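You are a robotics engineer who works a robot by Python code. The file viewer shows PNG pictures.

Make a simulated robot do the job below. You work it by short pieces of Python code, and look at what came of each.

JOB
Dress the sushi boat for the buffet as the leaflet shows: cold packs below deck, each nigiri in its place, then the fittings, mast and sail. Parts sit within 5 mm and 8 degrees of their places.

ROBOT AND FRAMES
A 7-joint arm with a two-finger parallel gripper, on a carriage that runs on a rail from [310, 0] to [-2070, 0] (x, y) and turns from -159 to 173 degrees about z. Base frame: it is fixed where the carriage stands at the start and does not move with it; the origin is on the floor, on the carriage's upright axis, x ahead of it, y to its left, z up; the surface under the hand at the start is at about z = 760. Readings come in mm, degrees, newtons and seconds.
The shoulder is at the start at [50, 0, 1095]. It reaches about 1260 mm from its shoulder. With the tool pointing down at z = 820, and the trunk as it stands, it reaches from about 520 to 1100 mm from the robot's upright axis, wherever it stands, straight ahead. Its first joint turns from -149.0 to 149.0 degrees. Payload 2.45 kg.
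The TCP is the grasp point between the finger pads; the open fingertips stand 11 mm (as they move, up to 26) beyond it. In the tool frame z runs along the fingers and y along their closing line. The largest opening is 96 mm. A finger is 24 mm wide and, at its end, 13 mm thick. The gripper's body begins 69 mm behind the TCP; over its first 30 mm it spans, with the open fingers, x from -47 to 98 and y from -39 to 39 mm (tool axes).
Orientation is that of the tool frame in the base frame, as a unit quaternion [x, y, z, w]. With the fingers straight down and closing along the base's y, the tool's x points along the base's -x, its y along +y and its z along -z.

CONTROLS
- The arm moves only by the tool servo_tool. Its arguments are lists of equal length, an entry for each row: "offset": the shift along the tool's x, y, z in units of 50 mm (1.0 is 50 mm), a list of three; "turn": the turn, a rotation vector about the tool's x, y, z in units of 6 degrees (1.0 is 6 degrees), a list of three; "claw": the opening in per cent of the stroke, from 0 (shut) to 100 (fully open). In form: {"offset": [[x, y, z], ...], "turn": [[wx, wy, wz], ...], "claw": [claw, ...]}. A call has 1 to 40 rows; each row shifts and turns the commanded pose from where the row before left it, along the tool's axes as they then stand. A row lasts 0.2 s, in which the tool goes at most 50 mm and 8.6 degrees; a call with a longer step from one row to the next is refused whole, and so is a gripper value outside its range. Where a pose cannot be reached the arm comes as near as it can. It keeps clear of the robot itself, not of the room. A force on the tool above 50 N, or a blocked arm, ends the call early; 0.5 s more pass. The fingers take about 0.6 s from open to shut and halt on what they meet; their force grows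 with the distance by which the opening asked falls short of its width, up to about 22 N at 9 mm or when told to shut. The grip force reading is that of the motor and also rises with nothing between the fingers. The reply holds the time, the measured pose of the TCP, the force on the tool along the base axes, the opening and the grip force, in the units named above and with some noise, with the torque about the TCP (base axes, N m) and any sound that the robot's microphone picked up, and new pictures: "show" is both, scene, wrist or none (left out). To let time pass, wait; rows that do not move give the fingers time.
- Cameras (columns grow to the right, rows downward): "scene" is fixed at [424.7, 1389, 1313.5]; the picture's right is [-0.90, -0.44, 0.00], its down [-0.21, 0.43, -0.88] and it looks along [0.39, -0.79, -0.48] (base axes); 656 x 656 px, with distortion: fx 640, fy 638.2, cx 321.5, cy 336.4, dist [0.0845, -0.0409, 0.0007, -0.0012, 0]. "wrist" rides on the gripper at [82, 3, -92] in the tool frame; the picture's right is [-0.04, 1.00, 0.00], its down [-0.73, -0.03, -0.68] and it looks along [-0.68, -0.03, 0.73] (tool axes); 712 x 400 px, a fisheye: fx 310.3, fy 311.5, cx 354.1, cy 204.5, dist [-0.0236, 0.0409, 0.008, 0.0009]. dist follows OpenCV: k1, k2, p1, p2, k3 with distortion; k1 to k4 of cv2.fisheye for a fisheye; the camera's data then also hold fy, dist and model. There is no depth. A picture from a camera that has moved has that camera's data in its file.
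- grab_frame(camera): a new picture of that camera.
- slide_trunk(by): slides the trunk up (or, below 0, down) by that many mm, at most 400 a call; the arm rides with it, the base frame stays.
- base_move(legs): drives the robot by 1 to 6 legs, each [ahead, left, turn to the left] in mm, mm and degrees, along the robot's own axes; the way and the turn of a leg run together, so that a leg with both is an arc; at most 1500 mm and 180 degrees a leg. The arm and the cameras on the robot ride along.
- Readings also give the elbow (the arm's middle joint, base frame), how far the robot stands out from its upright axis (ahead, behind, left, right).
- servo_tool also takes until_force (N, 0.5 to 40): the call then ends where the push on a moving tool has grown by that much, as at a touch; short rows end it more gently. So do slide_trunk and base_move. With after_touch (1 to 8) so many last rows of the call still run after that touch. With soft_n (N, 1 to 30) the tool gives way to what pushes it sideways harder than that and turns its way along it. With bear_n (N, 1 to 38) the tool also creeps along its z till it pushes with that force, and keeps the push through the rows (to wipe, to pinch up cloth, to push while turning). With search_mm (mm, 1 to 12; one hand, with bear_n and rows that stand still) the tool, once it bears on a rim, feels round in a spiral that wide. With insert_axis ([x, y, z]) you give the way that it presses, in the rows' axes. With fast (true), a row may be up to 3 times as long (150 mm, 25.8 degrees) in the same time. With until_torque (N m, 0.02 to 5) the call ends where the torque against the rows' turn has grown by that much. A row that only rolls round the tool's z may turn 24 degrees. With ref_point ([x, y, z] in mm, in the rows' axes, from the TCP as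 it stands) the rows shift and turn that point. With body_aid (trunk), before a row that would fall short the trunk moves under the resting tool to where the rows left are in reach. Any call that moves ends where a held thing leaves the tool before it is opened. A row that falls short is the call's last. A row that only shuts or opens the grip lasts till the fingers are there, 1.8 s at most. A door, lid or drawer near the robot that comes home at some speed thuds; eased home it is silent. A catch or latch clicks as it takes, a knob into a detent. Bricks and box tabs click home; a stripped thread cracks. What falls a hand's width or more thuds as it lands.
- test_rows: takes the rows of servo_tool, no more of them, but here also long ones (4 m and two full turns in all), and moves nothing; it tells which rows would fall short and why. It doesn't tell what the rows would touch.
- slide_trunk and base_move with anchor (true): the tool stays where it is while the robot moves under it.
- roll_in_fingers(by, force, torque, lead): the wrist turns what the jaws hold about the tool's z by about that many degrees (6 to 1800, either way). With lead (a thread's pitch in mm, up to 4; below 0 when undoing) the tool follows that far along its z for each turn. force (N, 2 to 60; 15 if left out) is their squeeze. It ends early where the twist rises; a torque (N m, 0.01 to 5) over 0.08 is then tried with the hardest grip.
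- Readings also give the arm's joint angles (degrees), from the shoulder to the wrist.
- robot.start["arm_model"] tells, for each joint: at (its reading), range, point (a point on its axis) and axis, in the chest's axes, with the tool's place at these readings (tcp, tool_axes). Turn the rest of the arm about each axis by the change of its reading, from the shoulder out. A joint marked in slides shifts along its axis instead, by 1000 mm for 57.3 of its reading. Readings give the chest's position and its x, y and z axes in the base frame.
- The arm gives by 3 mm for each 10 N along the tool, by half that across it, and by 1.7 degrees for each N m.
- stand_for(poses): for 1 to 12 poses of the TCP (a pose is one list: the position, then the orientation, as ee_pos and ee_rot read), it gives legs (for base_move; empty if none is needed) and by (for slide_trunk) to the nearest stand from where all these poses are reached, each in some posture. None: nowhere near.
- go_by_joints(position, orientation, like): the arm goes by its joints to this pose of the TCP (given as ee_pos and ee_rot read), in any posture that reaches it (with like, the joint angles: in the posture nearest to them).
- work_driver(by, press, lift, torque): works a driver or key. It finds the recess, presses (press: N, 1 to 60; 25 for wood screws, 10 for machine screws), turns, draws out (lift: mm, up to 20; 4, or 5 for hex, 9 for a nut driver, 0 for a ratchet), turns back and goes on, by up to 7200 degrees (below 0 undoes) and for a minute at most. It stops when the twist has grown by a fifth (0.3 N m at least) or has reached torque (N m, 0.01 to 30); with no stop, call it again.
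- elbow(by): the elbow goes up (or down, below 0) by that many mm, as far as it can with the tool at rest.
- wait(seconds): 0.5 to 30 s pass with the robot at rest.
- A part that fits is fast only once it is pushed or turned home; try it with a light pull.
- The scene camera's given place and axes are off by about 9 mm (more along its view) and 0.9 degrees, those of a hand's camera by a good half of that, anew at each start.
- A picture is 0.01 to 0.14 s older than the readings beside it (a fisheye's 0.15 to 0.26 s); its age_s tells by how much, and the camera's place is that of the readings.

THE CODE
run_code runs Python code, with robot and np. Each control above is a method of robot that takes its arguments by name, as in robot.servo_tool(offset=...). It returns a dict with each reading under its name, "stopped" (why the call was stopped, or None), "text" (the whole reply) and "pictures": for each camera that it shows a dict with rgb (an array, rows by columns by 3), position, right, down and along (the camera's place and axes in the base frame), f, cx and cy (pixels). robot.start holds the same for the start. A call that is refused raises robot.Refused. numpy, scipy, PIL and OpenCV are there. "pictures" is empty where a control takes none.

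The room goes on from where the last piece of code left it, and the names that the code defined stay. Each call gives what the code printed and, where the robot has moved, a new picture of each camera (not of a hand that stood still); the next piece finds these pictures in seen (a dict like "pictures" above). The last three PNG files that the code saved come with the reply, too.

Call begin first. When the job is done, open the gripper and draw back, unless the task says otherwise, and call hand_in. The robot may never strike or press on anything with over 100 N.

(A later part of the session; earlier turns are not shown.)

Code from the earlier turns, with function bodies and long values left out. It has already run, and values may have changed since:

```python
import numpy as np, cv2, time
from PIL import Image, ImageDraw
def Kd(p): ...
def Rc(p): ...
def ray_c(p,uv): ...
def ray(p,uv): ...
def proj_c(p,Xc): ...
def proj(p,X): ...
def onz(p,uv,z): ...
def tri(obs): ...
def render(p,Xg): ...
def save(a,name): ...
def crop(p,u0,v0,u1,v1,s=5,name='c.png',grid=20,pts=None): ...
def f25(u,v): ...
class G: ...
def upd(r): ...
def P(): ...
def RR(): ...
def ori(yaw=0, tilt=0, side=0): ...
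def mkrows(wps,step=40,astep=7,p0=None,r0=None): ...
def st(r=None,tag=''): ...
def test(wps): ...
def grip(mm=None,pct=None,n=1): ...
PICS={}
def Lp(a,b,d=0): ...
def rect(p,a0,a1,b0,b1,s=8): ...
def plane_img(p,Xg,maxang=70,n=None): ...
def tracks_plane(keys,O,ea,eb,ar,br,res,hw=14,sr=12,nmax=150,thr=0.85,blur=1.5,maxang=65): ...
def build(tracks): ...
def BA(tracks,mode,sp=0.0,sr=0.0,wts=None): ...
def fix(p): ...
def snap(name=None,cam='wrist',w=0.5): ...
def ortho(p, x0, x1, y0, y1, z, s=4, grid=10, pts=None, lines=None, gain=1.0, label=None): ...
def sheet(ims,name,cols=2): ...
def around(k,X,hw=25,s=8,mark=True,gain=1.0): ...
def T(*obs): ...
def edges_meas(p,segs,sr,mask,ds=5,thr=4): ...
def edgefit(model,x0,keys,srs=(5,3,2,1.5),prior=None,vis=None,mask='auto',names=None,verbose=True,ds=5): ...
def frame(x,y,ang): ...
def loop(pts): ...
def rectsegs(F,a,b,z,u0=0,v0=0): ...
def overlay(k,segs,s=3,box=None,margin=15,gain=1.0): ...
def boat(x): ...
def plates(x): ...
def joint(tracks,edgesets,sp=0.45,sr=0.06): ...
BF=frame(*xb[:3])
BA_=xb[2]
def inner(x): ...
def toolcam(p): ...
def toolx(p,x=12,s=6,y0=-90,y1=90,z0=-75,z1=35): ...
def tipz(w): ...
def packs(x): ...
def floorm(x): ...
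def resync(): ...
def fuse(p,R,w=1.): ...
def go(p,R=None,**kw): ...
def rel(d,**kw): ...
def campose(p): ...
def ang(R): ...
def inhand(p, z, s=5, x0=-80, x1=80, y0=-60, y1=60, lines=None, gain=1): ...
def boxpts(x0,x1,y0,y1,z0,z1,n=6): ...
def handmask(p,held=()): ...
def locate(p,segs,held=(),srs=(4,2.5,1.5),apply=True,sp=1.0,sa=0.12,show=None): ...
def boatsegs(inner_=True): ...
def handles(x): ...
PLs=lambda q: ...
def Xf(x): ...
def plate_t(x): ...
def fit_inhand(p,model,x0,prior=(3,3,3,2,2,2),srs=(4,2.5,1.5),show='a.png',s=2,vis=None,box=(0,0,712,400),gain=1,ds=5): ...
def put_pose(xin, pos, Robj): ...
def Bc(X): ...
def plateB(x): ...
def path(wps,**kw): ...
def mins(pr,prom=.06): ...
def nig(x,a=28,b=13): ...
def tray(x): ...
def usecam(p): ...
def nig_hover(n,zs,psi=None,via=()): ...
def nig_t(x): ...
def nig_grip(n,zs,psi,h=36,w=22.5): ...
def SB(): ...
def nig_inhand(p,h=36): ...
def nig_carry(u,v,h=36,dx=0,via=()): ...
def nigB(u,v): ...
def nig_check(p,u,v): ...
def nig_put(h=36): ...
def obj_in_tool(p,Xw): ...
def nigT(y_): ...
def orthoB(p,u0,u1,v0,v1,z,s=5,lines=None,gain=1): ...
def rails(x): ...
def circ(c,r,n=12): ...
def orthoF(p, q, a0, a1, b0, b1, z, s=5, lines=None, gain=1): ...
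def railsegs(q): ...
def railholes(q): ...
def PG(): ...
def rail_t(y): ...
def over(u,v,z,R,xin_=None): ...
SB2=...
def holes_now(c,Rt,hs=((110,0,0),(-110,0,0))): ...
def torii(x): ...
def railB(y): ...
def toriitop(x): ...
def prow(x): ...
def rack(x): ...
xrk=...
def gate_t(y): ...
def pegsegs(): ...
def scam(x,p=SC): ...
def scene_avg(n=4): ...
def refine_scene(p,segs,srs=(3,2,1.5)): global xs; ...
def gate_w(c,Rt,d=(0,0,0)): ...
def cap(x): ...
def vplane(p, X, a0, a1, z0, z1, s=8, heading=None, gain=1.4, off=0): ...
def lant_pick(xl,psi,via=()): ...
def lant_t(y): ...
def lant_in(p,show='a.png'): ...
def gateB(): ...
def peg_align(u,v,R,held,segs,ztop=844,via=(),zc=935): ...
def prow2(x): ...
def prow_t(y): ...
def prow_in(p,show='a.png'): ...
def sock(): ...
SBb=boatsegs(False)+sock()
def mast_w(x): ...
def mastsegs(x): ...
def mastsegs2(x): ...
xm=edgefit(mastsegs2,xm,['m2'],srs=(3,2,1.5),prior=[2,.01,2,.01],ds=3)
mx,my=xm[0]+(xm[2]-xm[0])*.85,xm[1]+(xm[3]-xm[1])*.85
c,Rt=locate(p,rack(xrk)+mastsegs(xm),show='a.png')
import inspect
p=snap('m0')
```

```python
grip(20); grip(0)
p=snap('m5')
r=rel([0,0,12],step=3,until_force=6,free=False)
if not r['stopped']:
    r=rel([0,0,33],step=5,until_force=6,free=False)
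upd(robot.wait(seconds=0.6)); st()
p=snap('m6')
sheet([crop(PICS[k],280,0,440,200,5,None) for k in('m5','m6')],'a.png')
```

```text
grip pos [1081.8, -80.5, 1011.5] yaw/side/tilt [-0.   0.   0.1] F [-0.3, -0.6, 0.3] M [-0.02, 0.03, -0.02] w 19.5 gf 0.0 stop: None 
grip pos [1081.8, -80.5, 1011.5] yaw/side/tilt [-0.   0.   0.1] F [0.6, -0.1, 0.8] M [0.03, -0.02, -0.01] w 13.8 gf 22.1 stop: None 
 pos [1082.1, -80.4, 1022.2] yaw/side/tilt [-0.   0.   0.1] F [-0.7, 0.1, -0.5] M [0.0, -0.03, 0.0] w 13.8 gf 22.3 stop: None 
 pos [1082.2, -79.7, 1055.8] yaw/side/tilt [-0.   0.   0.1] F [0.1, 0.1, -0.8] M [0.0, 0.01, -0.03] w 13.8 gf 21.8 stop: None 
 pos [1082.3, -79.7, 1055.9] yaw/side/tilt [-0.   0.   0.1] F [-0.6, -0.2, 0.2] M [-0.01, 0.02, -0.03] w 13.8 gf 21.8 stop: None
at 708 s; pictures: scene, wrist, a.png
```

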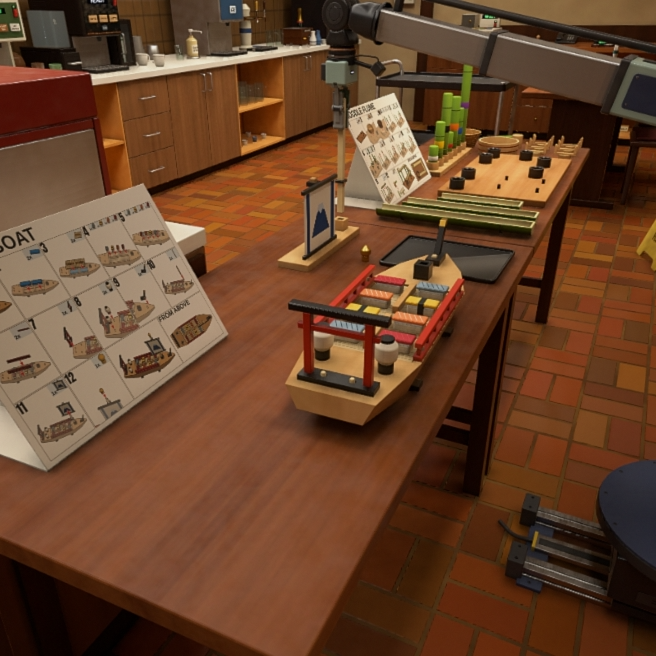

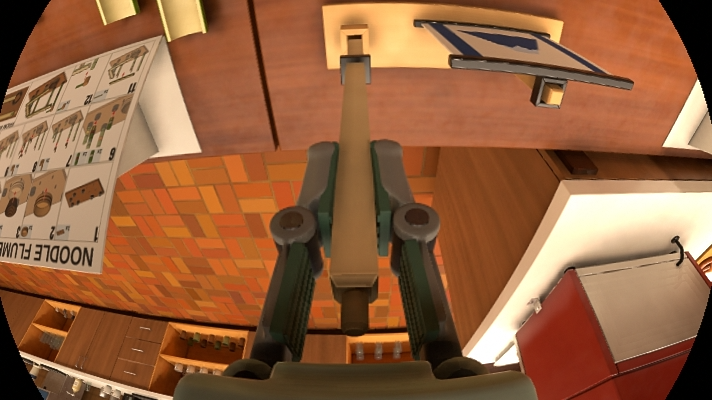

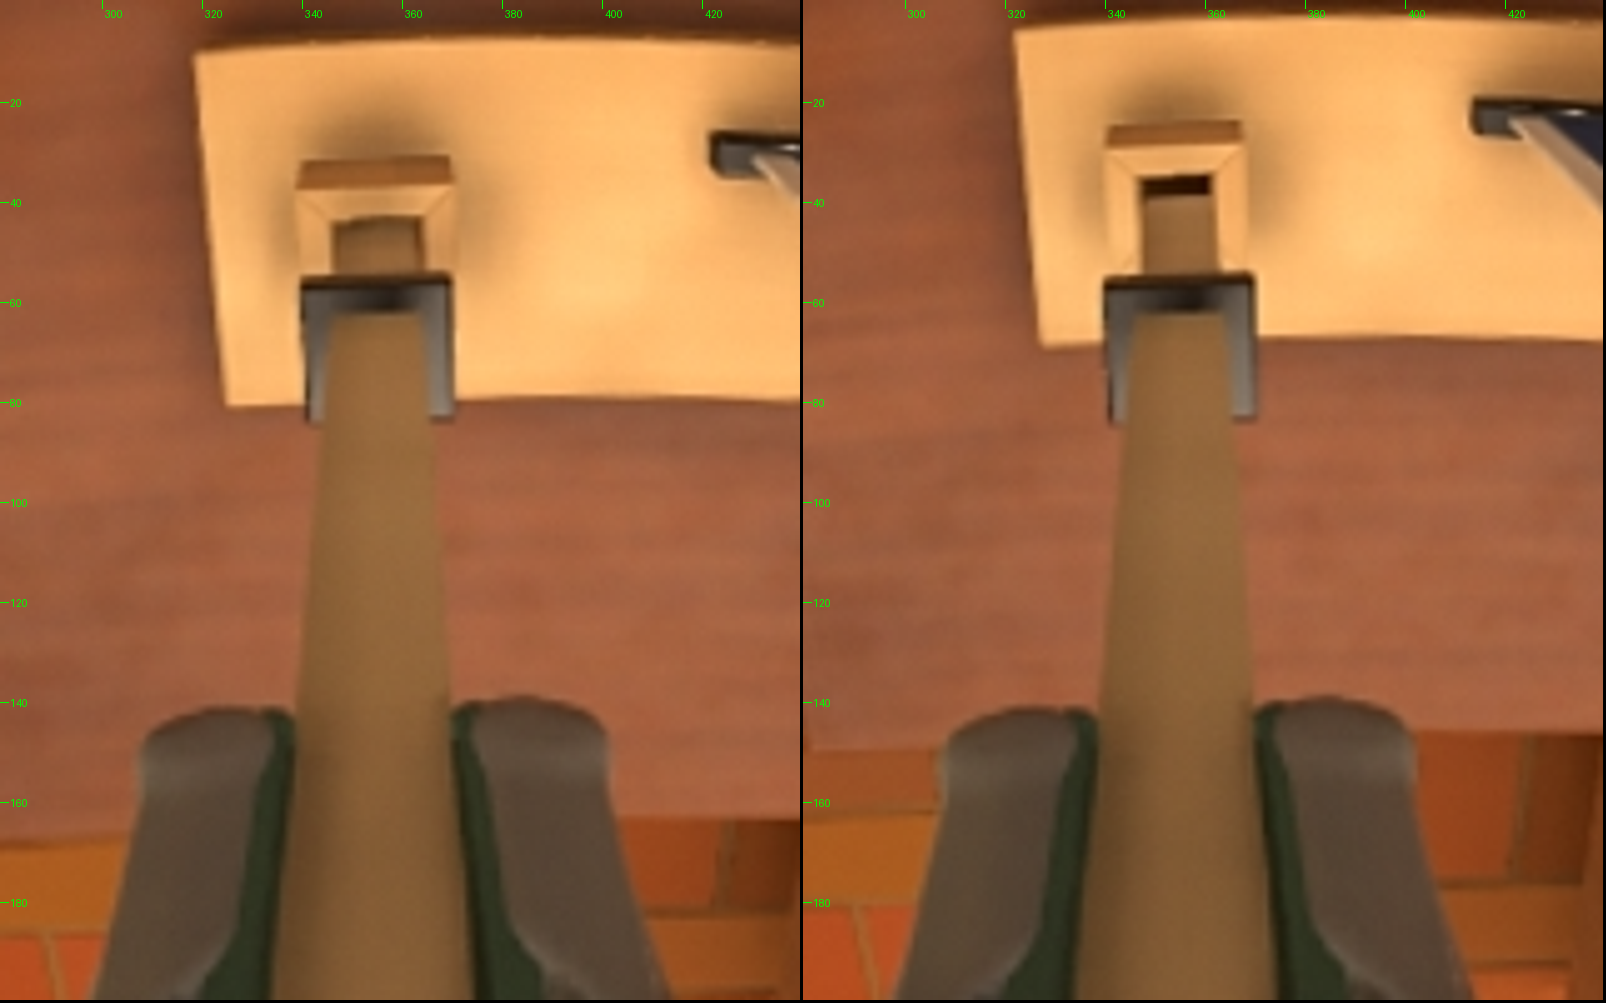

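```python
def mastH(x):
    F=Xf(x); S=[]
    for b in(7,-7):
        S+=[(F(7,b,-4),F(7,b,-45)),(F(7,b,-92),F(7,b,-200)),(F(7,b,-255),F(7,b,-273))]
    c=x[6]; zc=x[7]
    S+=[(F(c,-c,-zc+5),F(c,c,-zc+5)),(F(c,-c,-zc),F(-c,-c,-zc)),(F(c,c,-zc),F(-c,c,-zc)),(F(7,-7,-zc),F(7,7,-zc))]
    S+=[(F(7,-6,-274.5),F(7,6,-274.5))]
    return S
x=fit_inhand(PICS['m6'],mastH,[0.6,0.5,234,0,0,0,12,87],prior=(2,2,2,1,1,1,.5,1),show='a.png',s=4,box=(280,0,440,350))
tc=toolcam(PICS['m6'])
F=Xf(x)
for z in(0,-2,-4): print(z,proj(tc,[F(7,0,z),F(5,0,z)]))
q=BF(0,-185.2,0)
test([([G.cp[0],G.cp[1],1130],None),([900,50,1130],None),([q[0],q[1],1130],ori(BA_)),([q[0],q[1],1060],ori(BA_))])
```

```text
fit [1.14, 0.13, 234.54, 0.01, -0.17, 0.04, 12.07, 86.96] | res [(59, 0.13)]
0 [[354.9  38.5]
 [355.   40.3]]
-2 [[354.9  38.9]
 [355.   40.7]]
-4 [[354.9  39.3]
 [355.   41.2]]
every row is in reach
at 708 s; pictures: scene, wrist, a.png
```

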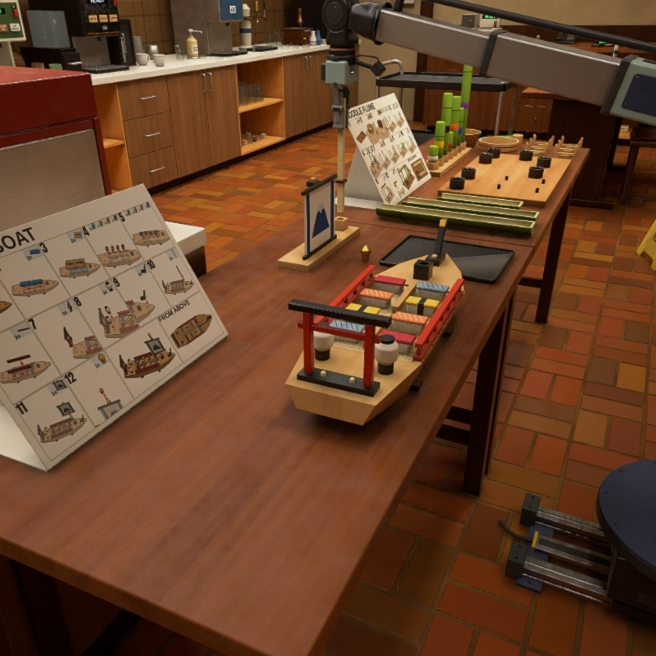

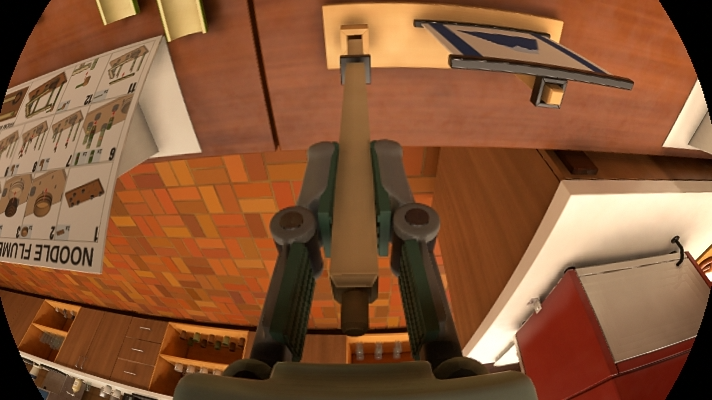

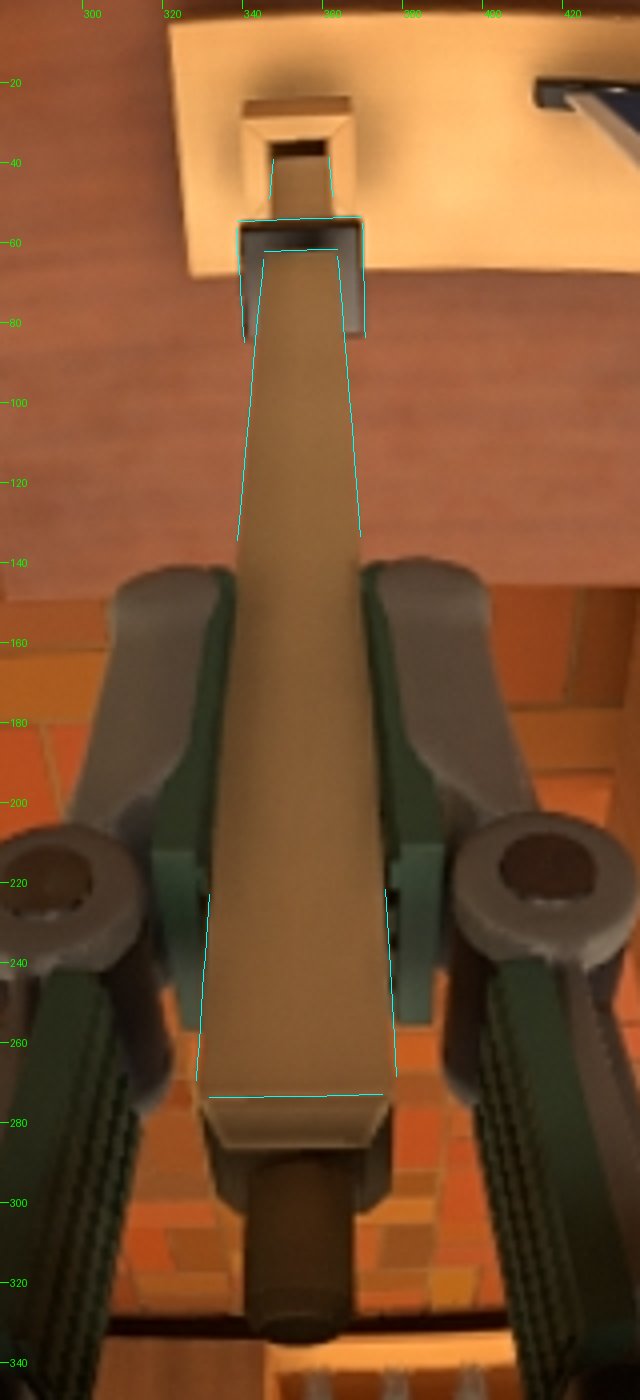

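```python
xin=x[:6].copy(); xmastH=x.copy()
Rm=ori(BA_)
q,Rq=over(0,-185.2,900,Rm); print(q,ang(Rq))
wps=[([G.cp[0],G.cp[1],1110],None),([1000,-60,1150],None),([880,120,1150],Rq),([q[0],q[1],1150],Rq),(q,Rq)]
r=test(wps)
if 'every row' in r['text']:
    path(wps,step=22)
    heldM=[(-7,9,-8,8,-60,236),(-12,14,-13,13,146,154)]
    p=snap('m7'); c,Rt=locate(p,SBb,heldM,show='a.png'); print(holes_now(c,Rt,[(0,0,0)]))
    crop(p,300,0,410,110,8,'b.png')
```

```text
[ 753.8  263.3 1134.5] [ 1.8  0.  -0.2]
every row is in reach
 pos [754.1, 260.3, 1134.0] yaw/side/tilt [ 1.9  0.  -0.2] F [0.2, 0.5, 0.0] M [-0.02, 0.02, 0.01] w 13.8 gf 22.0 stop: None 
locate n 168 res 0.2 corr [-0.01, -0.45, 0.9, 0.03, 0.03, 0.03] true-cmd [-0.03, 0.41, 0.65] [-0.04, -0.01, -0.05]
[[  -0.  -187.8  900.2]]
at 715 s; pictures: scene, wrist, a.png, b.png
```

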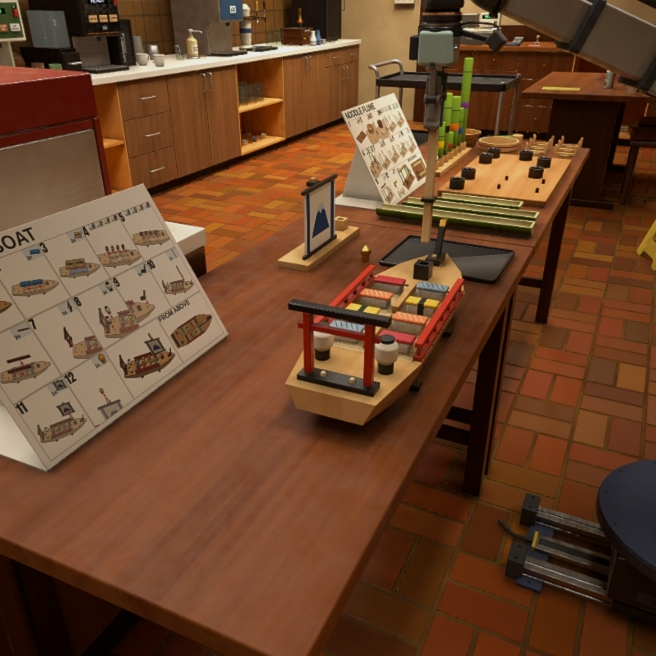

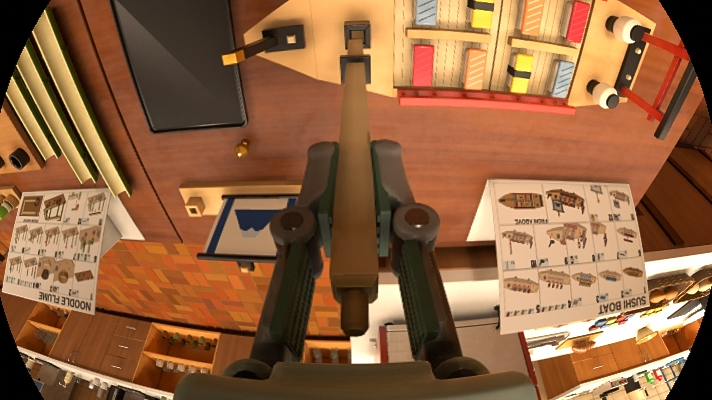

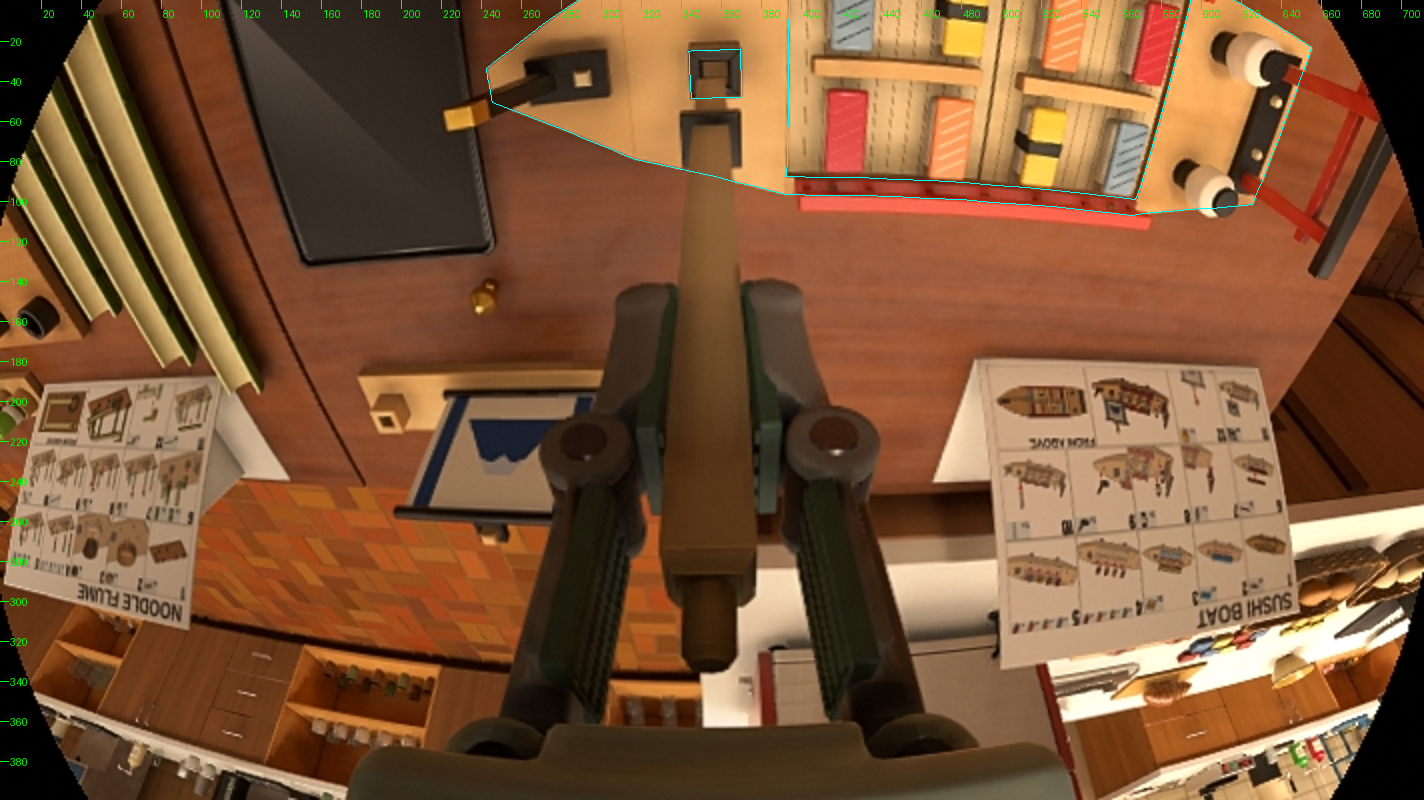

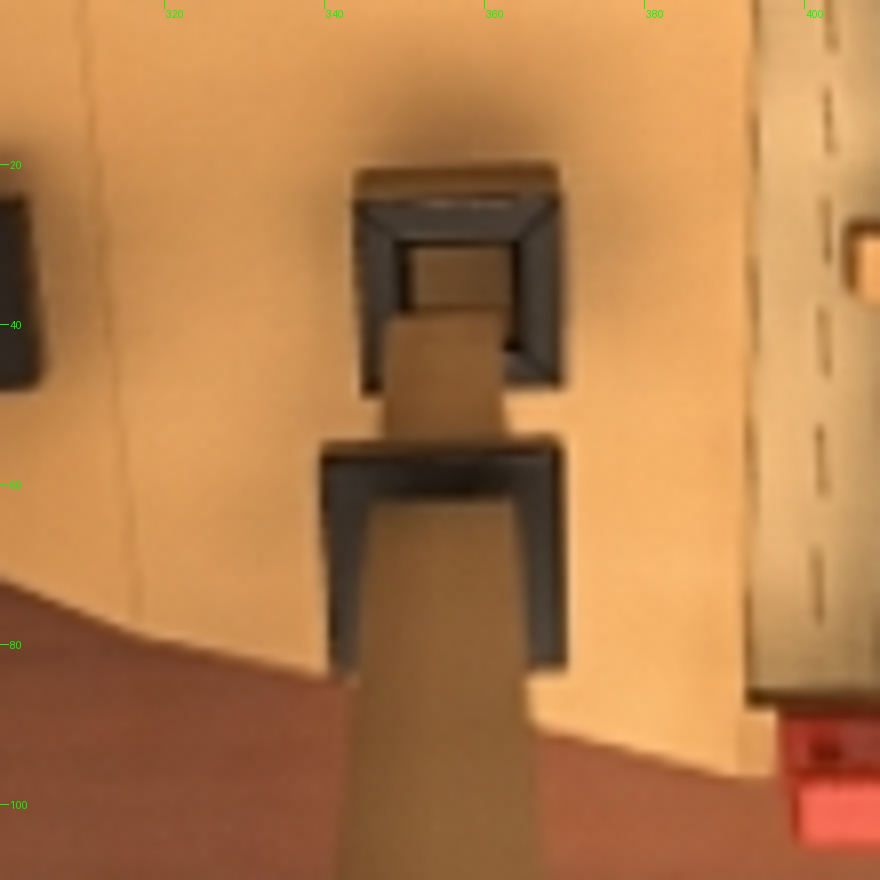

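```python
for z in(876,865,862.5):
    q,Rq=over(0,-185.2,z,Rm); go(q,Rq,step=6,until_force=3,free=False,quiet=True)
    p=snap('m8'); c,Rt=locate(p,SBb,heldM); print(holes_now(c,Rt,[(0,0,0)]))
st()
crop(p,320,10,390,90,10,'b.png')
overlay(p,sock(),10,(320,10,390,90)).save('a.png')
```

```text
locate n 176 res 0.29 corr [-0.25, -0.67, 1.17, 0.05, 0.07, 0.11] true-cmd [-0.56, -0.3, -0.36] [-0.05, 0.08, 0.14]
[[  -0.9 -185.7  875.6]]
locate n 171 res 0.28 corr [-0.23, -1.08, 0.83, -0.02, 0.06, 0.05] true-cmd [0.14, 0.3, 0.68] [-0.08, 0.01, 0.16]
[[   0.1 -185.2  865.7]]
locate n 172 res 0.31 corr [0.12, -0.91, 0.08, -0.06, 0.06, 0.26] true-cmd [-0.68, 0.33, -0.01] [-0.14, 0.11, -0.12]
[[  -1.1 -185.4  862.5]]
 pos [752.2, 263.5, 1095.6] yaw/side/tilt [ 1.3 -0.1 -0.1] F [-0.3, -0.8, -0.3] M [0.01, 0.0, 0.02] w 13.8 gf 21.4 stop: None
at 719 s; pictures: scene, wrist, b.png, a.png
```

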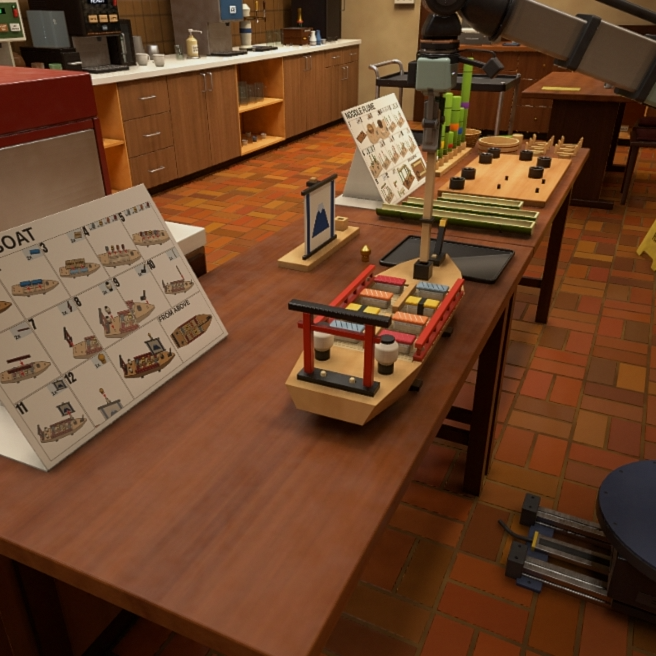

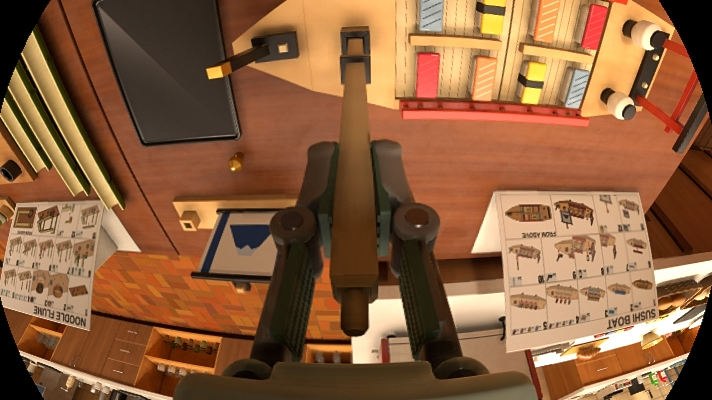

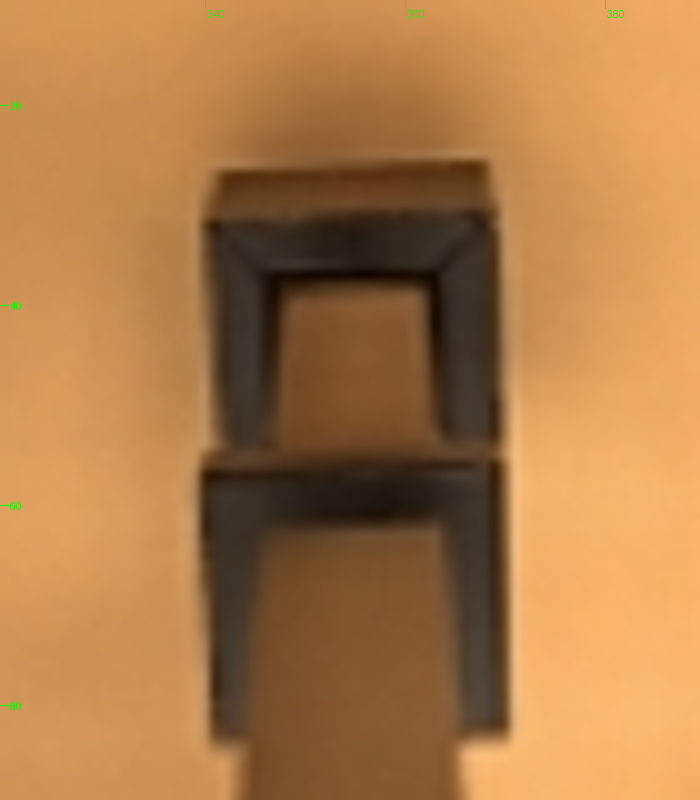

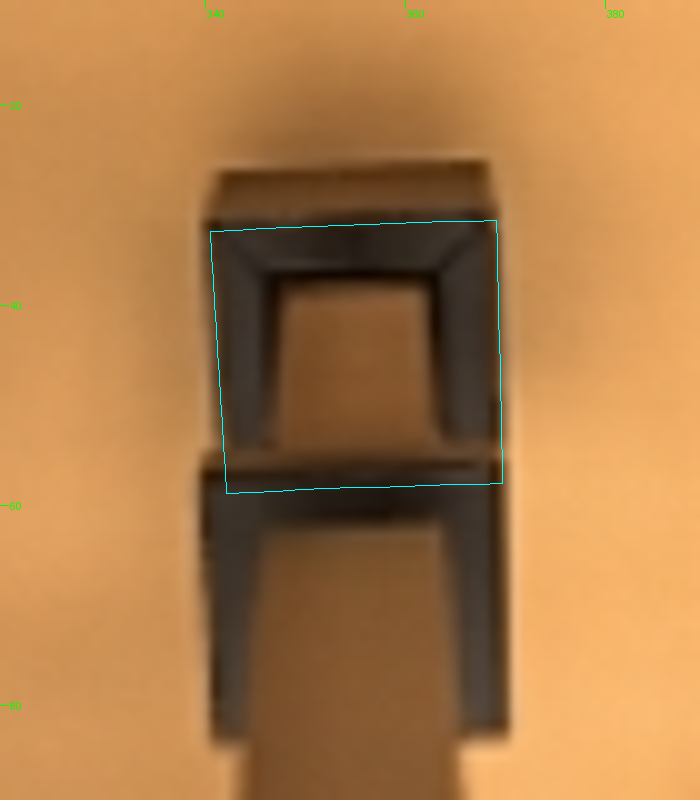

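```python
q,Rq=over(-0.2,-185.2,850,Rm); r=go(q,Rq,step=2,until_force=3.5,free=False)
p=snap('m9'); c,Rt=locate(p,SB2,heldM); print(holes_now(c,Rt,[(0,0,0)])); st()
if not r['stopped']:
    q,Rq=over(-0.2,-185.2,834,Rm); r=go(q,Rq,step=3,until_force=3.5,free=False)
    p=snap('m9'); c,Rt=locate(p,SB2,heldM); print(holes_now(c,Rt,[(0,0,0)])); st()
x=fit_inhand(p,mastH,xmastH,prior=(2,2,2,1,1,1,.1,.1),show=None)
crop(p,320,10,390,90,10,'b.png')
```

```text
pos [754.1, 263.9, 1085.8] yaw/side/tilt [ 1.8  0.  -0. ] F [-0.8, -0.1, -0.4] M [-0.06, 0.08, 0.0] w 13.8 gf 21.7 stop: None 
locate n 227 res 0.15 corr [0.1, -0.8, 0.27, -0.03, -0.02, 0.11] true-cmd [0.55, -0.13, 0.66] [0.12, -0.24, 0.12]
[[   1.4 -184.9  850.7]]
 pos [754.4, 264.0, 1085.6] yaw/side/tilt [1.8 0.1 0. ] F [-0.3, 0.0, -0.5] M [-0.02, 0.09, -0.01] w 13.8 gf 22.2 stop: None 
 pos [754.4, 263.9, 1069.0] yaw/side/tilt [ 1.3  0.  -0.1] F [0.6, 0.5, -0.1] M [0.0, -0.04, 0.0] w 13.8 gf 22.1 stop: None 
locate n 229 res 0.16 corr [0.01, -1.75, 0.25, -0.09, -0.11, 0.08] true-cmd [-0.43, 0.8, -0.38] [-0.12, -0.09, -0.41]
[[  -0.3 -184.9  833.6]]
 pos [754.4, 263.9, 1068.8] yaw/side/tilt [ 1.3  0.  -0.1] F [-0.5, 0.4, -0.3] M [0.0, 0.0, 0.02] w 13.8 gf 22.0 stop: None 
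fit [1.08, -0.59, 234.95, 0.16, -0.05, -0.08, 12.06, 86.96] | res [(57, 0.17)]
at 724 s; pictures: scene, wrist, b.png
```

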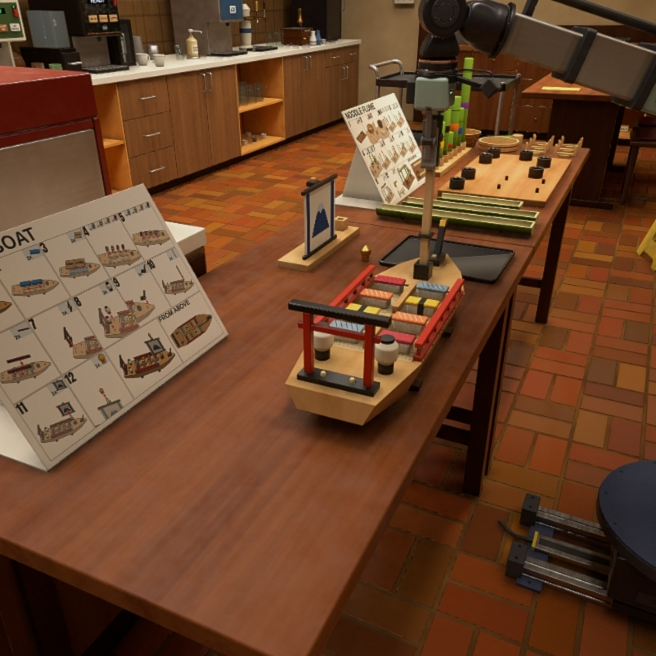

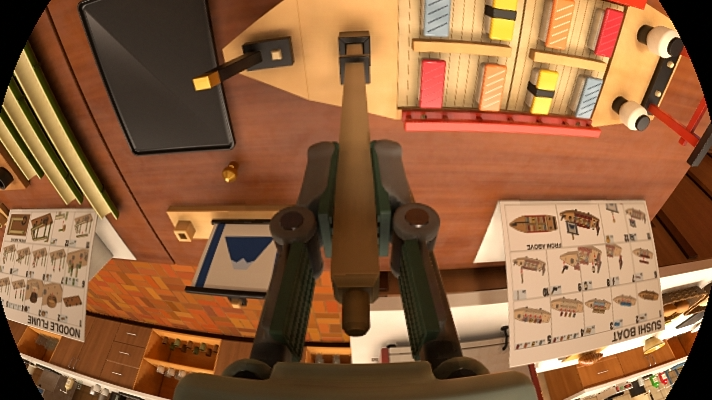

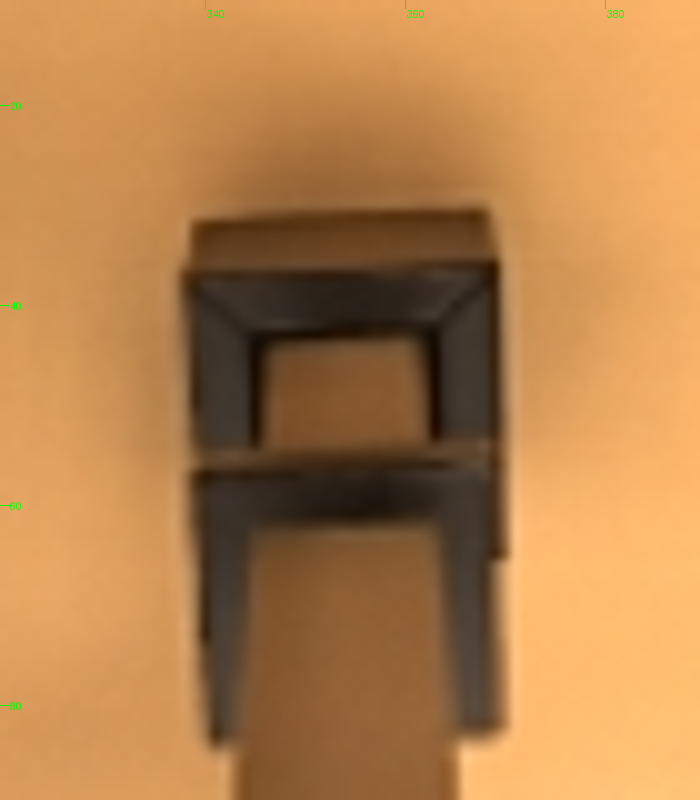

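```python
r=rel([0,0,-8],step=1,until_force=3.5,free=False)
upd(robot.wait(seconds=.6)); st()
p=snap('m10'); c,Rt=locate(p,SB2,heldM); 
x=fit_inhand(p,mastH,xmastH,prior=(2,2,2,1,1,1,.1,.1),show=None); xin=x[:6]; print(holes_now(c,Rt,[(0,0,0),(0,0,-280)])); st()
```

```text
pos [753.9, 264.6, 1062.3] yaw/side/tilt [ 1.3  0.  -0.1] F [0.5, 0.2, 0.0] M [-0.02, -0.03, -0.02] w 13.8 gf 22.1 stop: stopped in row 8: the force on the tool changed by as much as was asked; the commanded pose now lies on the row's line, as far along as the tool got 
 pos [753.9, 264.6, 1062.4] yaw/side/tilt [ 1.3  0.  -0.1] F [0.5, -1.1, 0.2] M [-0.01, 0.02, -0.01] w 13.8 gf 21.7 stop: None 
locate n 228 res 0.14 corr [0.24, -1.41, 1.06, 0.02, -0.1, -0.06] true-cmd [-0.76, -1.0, 1.19] [-0.12, -0.05, 0.1]
fit [1.12, -0.35, 235.02, 0.09, -0.03, -0.02, 12.06, 86.96] | res [(59, 0.18)]
[[  -0.2 -185.9  828.5]
 [  -0.  -184.9 1108.5]]
 pos [753.9, 264.6, 1062.4] yaw/side/tilt [ 1.3  0.  -0.1] F [-0.2, -0.3, 0.3] M [0.01, -0.01, 0.01] w 13.8 gf 22.2 stop: None
at 727 s; pictures: scene, wrist
```

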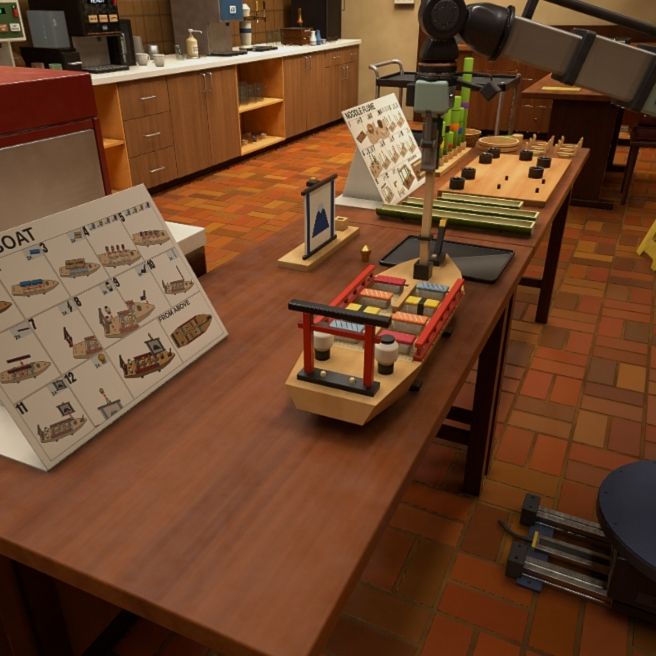

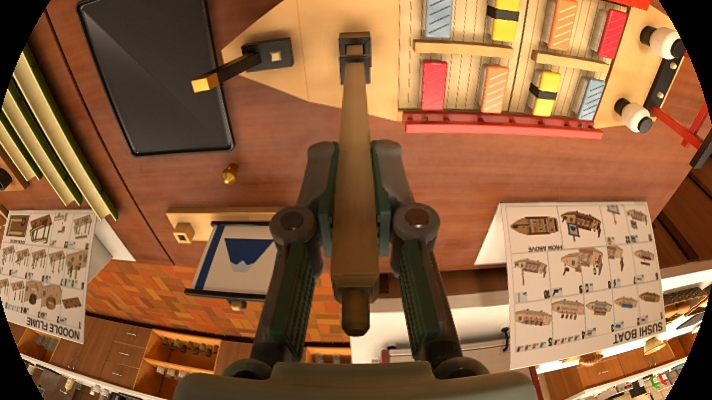

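```python
r=rel([0,0,-3],step=.5,until_force=5,free=False)
upd(robot.wait(seconds=.6)); st()
p=snap('m11'); c,Rt=locate(p,SB2,heldM); 
x=fit_inhand(p,mastH,xmastH,prior=(2,2,2,1,1,1,.1,.1),show=None); xin=x[:6]; print(holes_now(c,Rt,[(0,0,0),(0,0,-280)])); st()
```

```text
pos [753.7, 264.4, 1062.3] yaw/side/tilt [ 1.3  0.  -0.1] F [0.4, -1.1, 0.1] M [-0.02, -0.01, -0.02] w 13.8 gf 22.1 stop: stopped in row 6: the force on the tool changed by as much as was asked; the commanded pose now lies on the row's line, as far along as the tool got 
 pos [753.7, 264.4, 1062.3] yaw/side/tilt [ 1.3  0.  -0.1] F [0.6, -0.9, 0.2] M [-0.03, -0.07, -0.03] w 13.8 gf 21.9 stop: None 
locate n 230 res 0.14 corr [0.24, -1.42, 1.01, 0.03, -0.11, -0.05] true-cmd [-0.73, -0.97, 1.17] [-0.09, -0.07, 0.11]
fit [1.06, -0.3, 234.98, 0.07, -0.06, 0.0, 12.06, 86.96] | res [(59, 0.19)]
[[  -0.2 -185.9  828.5]
 [  -0.3 -185.1 1108.5]]
 pos [753.7, 264.4, 1062.4] yaw/side/tilt [ 1.3  0.  -0.1] F [0.7, 0.1, 0.2] M [-0.01, -0.02, 0.0] w 13.8 gf 22.4 stop: None
at 730 s; pictures: scene, wrist
```

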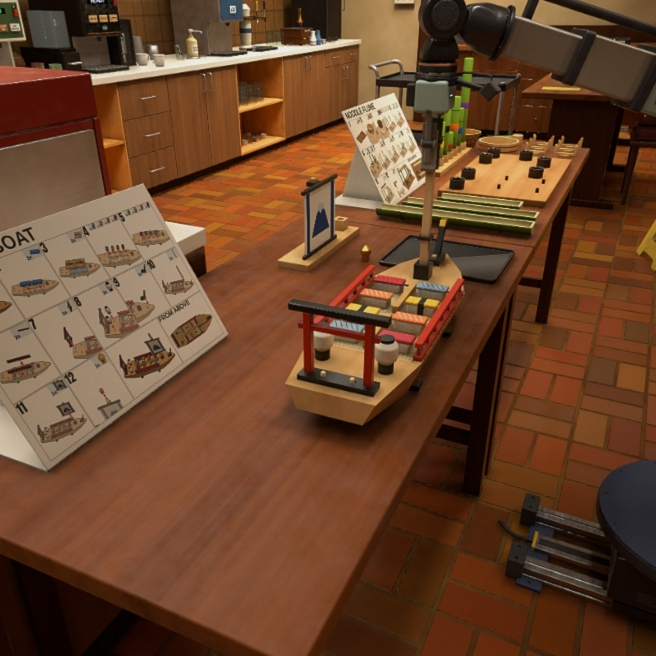

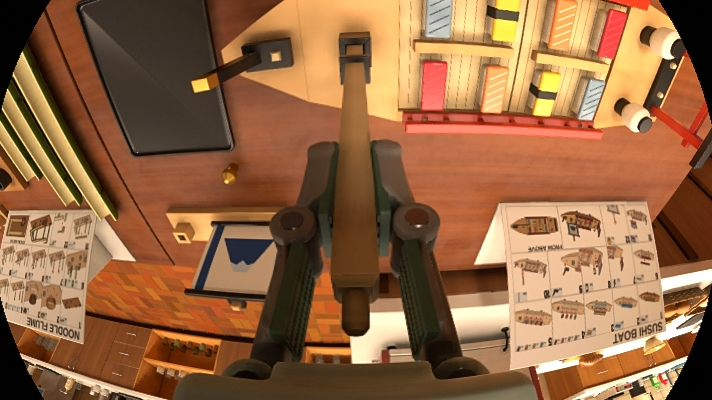

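```python
grip(18); grip(45)
p=snap('m12'); c,Rt=locate(p,SB2,heldM,show=None)
x=fit_inhand(p,mastH,xmastH,prior=(3,3,3,1.5,1.5,1.5,.1,.1),show='a.png'); xin=x[:6]; print(holes_now(c,Rt,[(0,0,0),(0,0,-280)]))
rel([0,0,45],step=15,until_force=6)
p=snap('m13'); c,Rt=locate(p,SB2,heldM,show=None)
rel([0,0,55],step=20)
p=snap('m14'); c,Rt=locate(p,SB2,heldM,show=None)
sheet([crop(PICS[k],280,0,440,350,3,None) for k in('m12','m13','m14')],'b.png',3)
```

```text
grip pos [753.7, 264.4, 1062.4] yaw/side/tilt [ 1.3  0.  -0.1] F [-0.4, 0.5, 0.2] M [0.01, 0.04, -0.01] w 17.9 gf 0.1 stop: None 
grip pos [753.7, 264.4, 1062.4] yaw/side/tilt [ 1.3  0.  -0.1] F [-0.2, -0.2, -0.6] M [0.03, 0.03, 0.0] w 44.8 gf 0.0 stop: None 
locate n 231 res 0.16 corr [0.25, -1.44, 1.06, 0.03, -0.11, -0.06] true-cmd [0.01, -0.02, 0.04] [-0.0, 0.0, -0.01]
fit [1.28, -0.59, 235.27, -0.0, -0.22, 0.05, 12.05, 86.96] | res [(75, 0.14)]
[[  -0.4 -186.2  828.2]
 [  -1.3 -185.8 1108.2]]
 pos [752.4, 263.1, 1108.6] yaw/side/tilt [ 1.3  0.  -0.1] F [-0.2, 0.4, -0.9] M [0.01, -0.01, -0.02] w 44.8 gf 0.0 stop: None 
locate n 226 res 0.18 corr [-0.42, -0.92, 0.26, 0.03, 0.09, -0.01] true-cmd [0.53, -0.22, -0.41] [0.02, 0.11, 0.04]
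 pos [753.3, 264.9, 1161.9] yaw/side/tilt [ 1.3  0.  -0.1] F [-1.0, 0.0, -0.1] M [0.06, 0.02, 0.02] w 44.8 gf 0.0 stop: None 
locate n 210 res 0.17 corr [-1.06, -0.75, 1.35, 0.04, 0.05, 0.07] true-cmd [-0.11, 0.16, -0.38] [0.04, -0.04, -0.01]
at 736 s; pictures: scene, wrist, a.png, b.png
```

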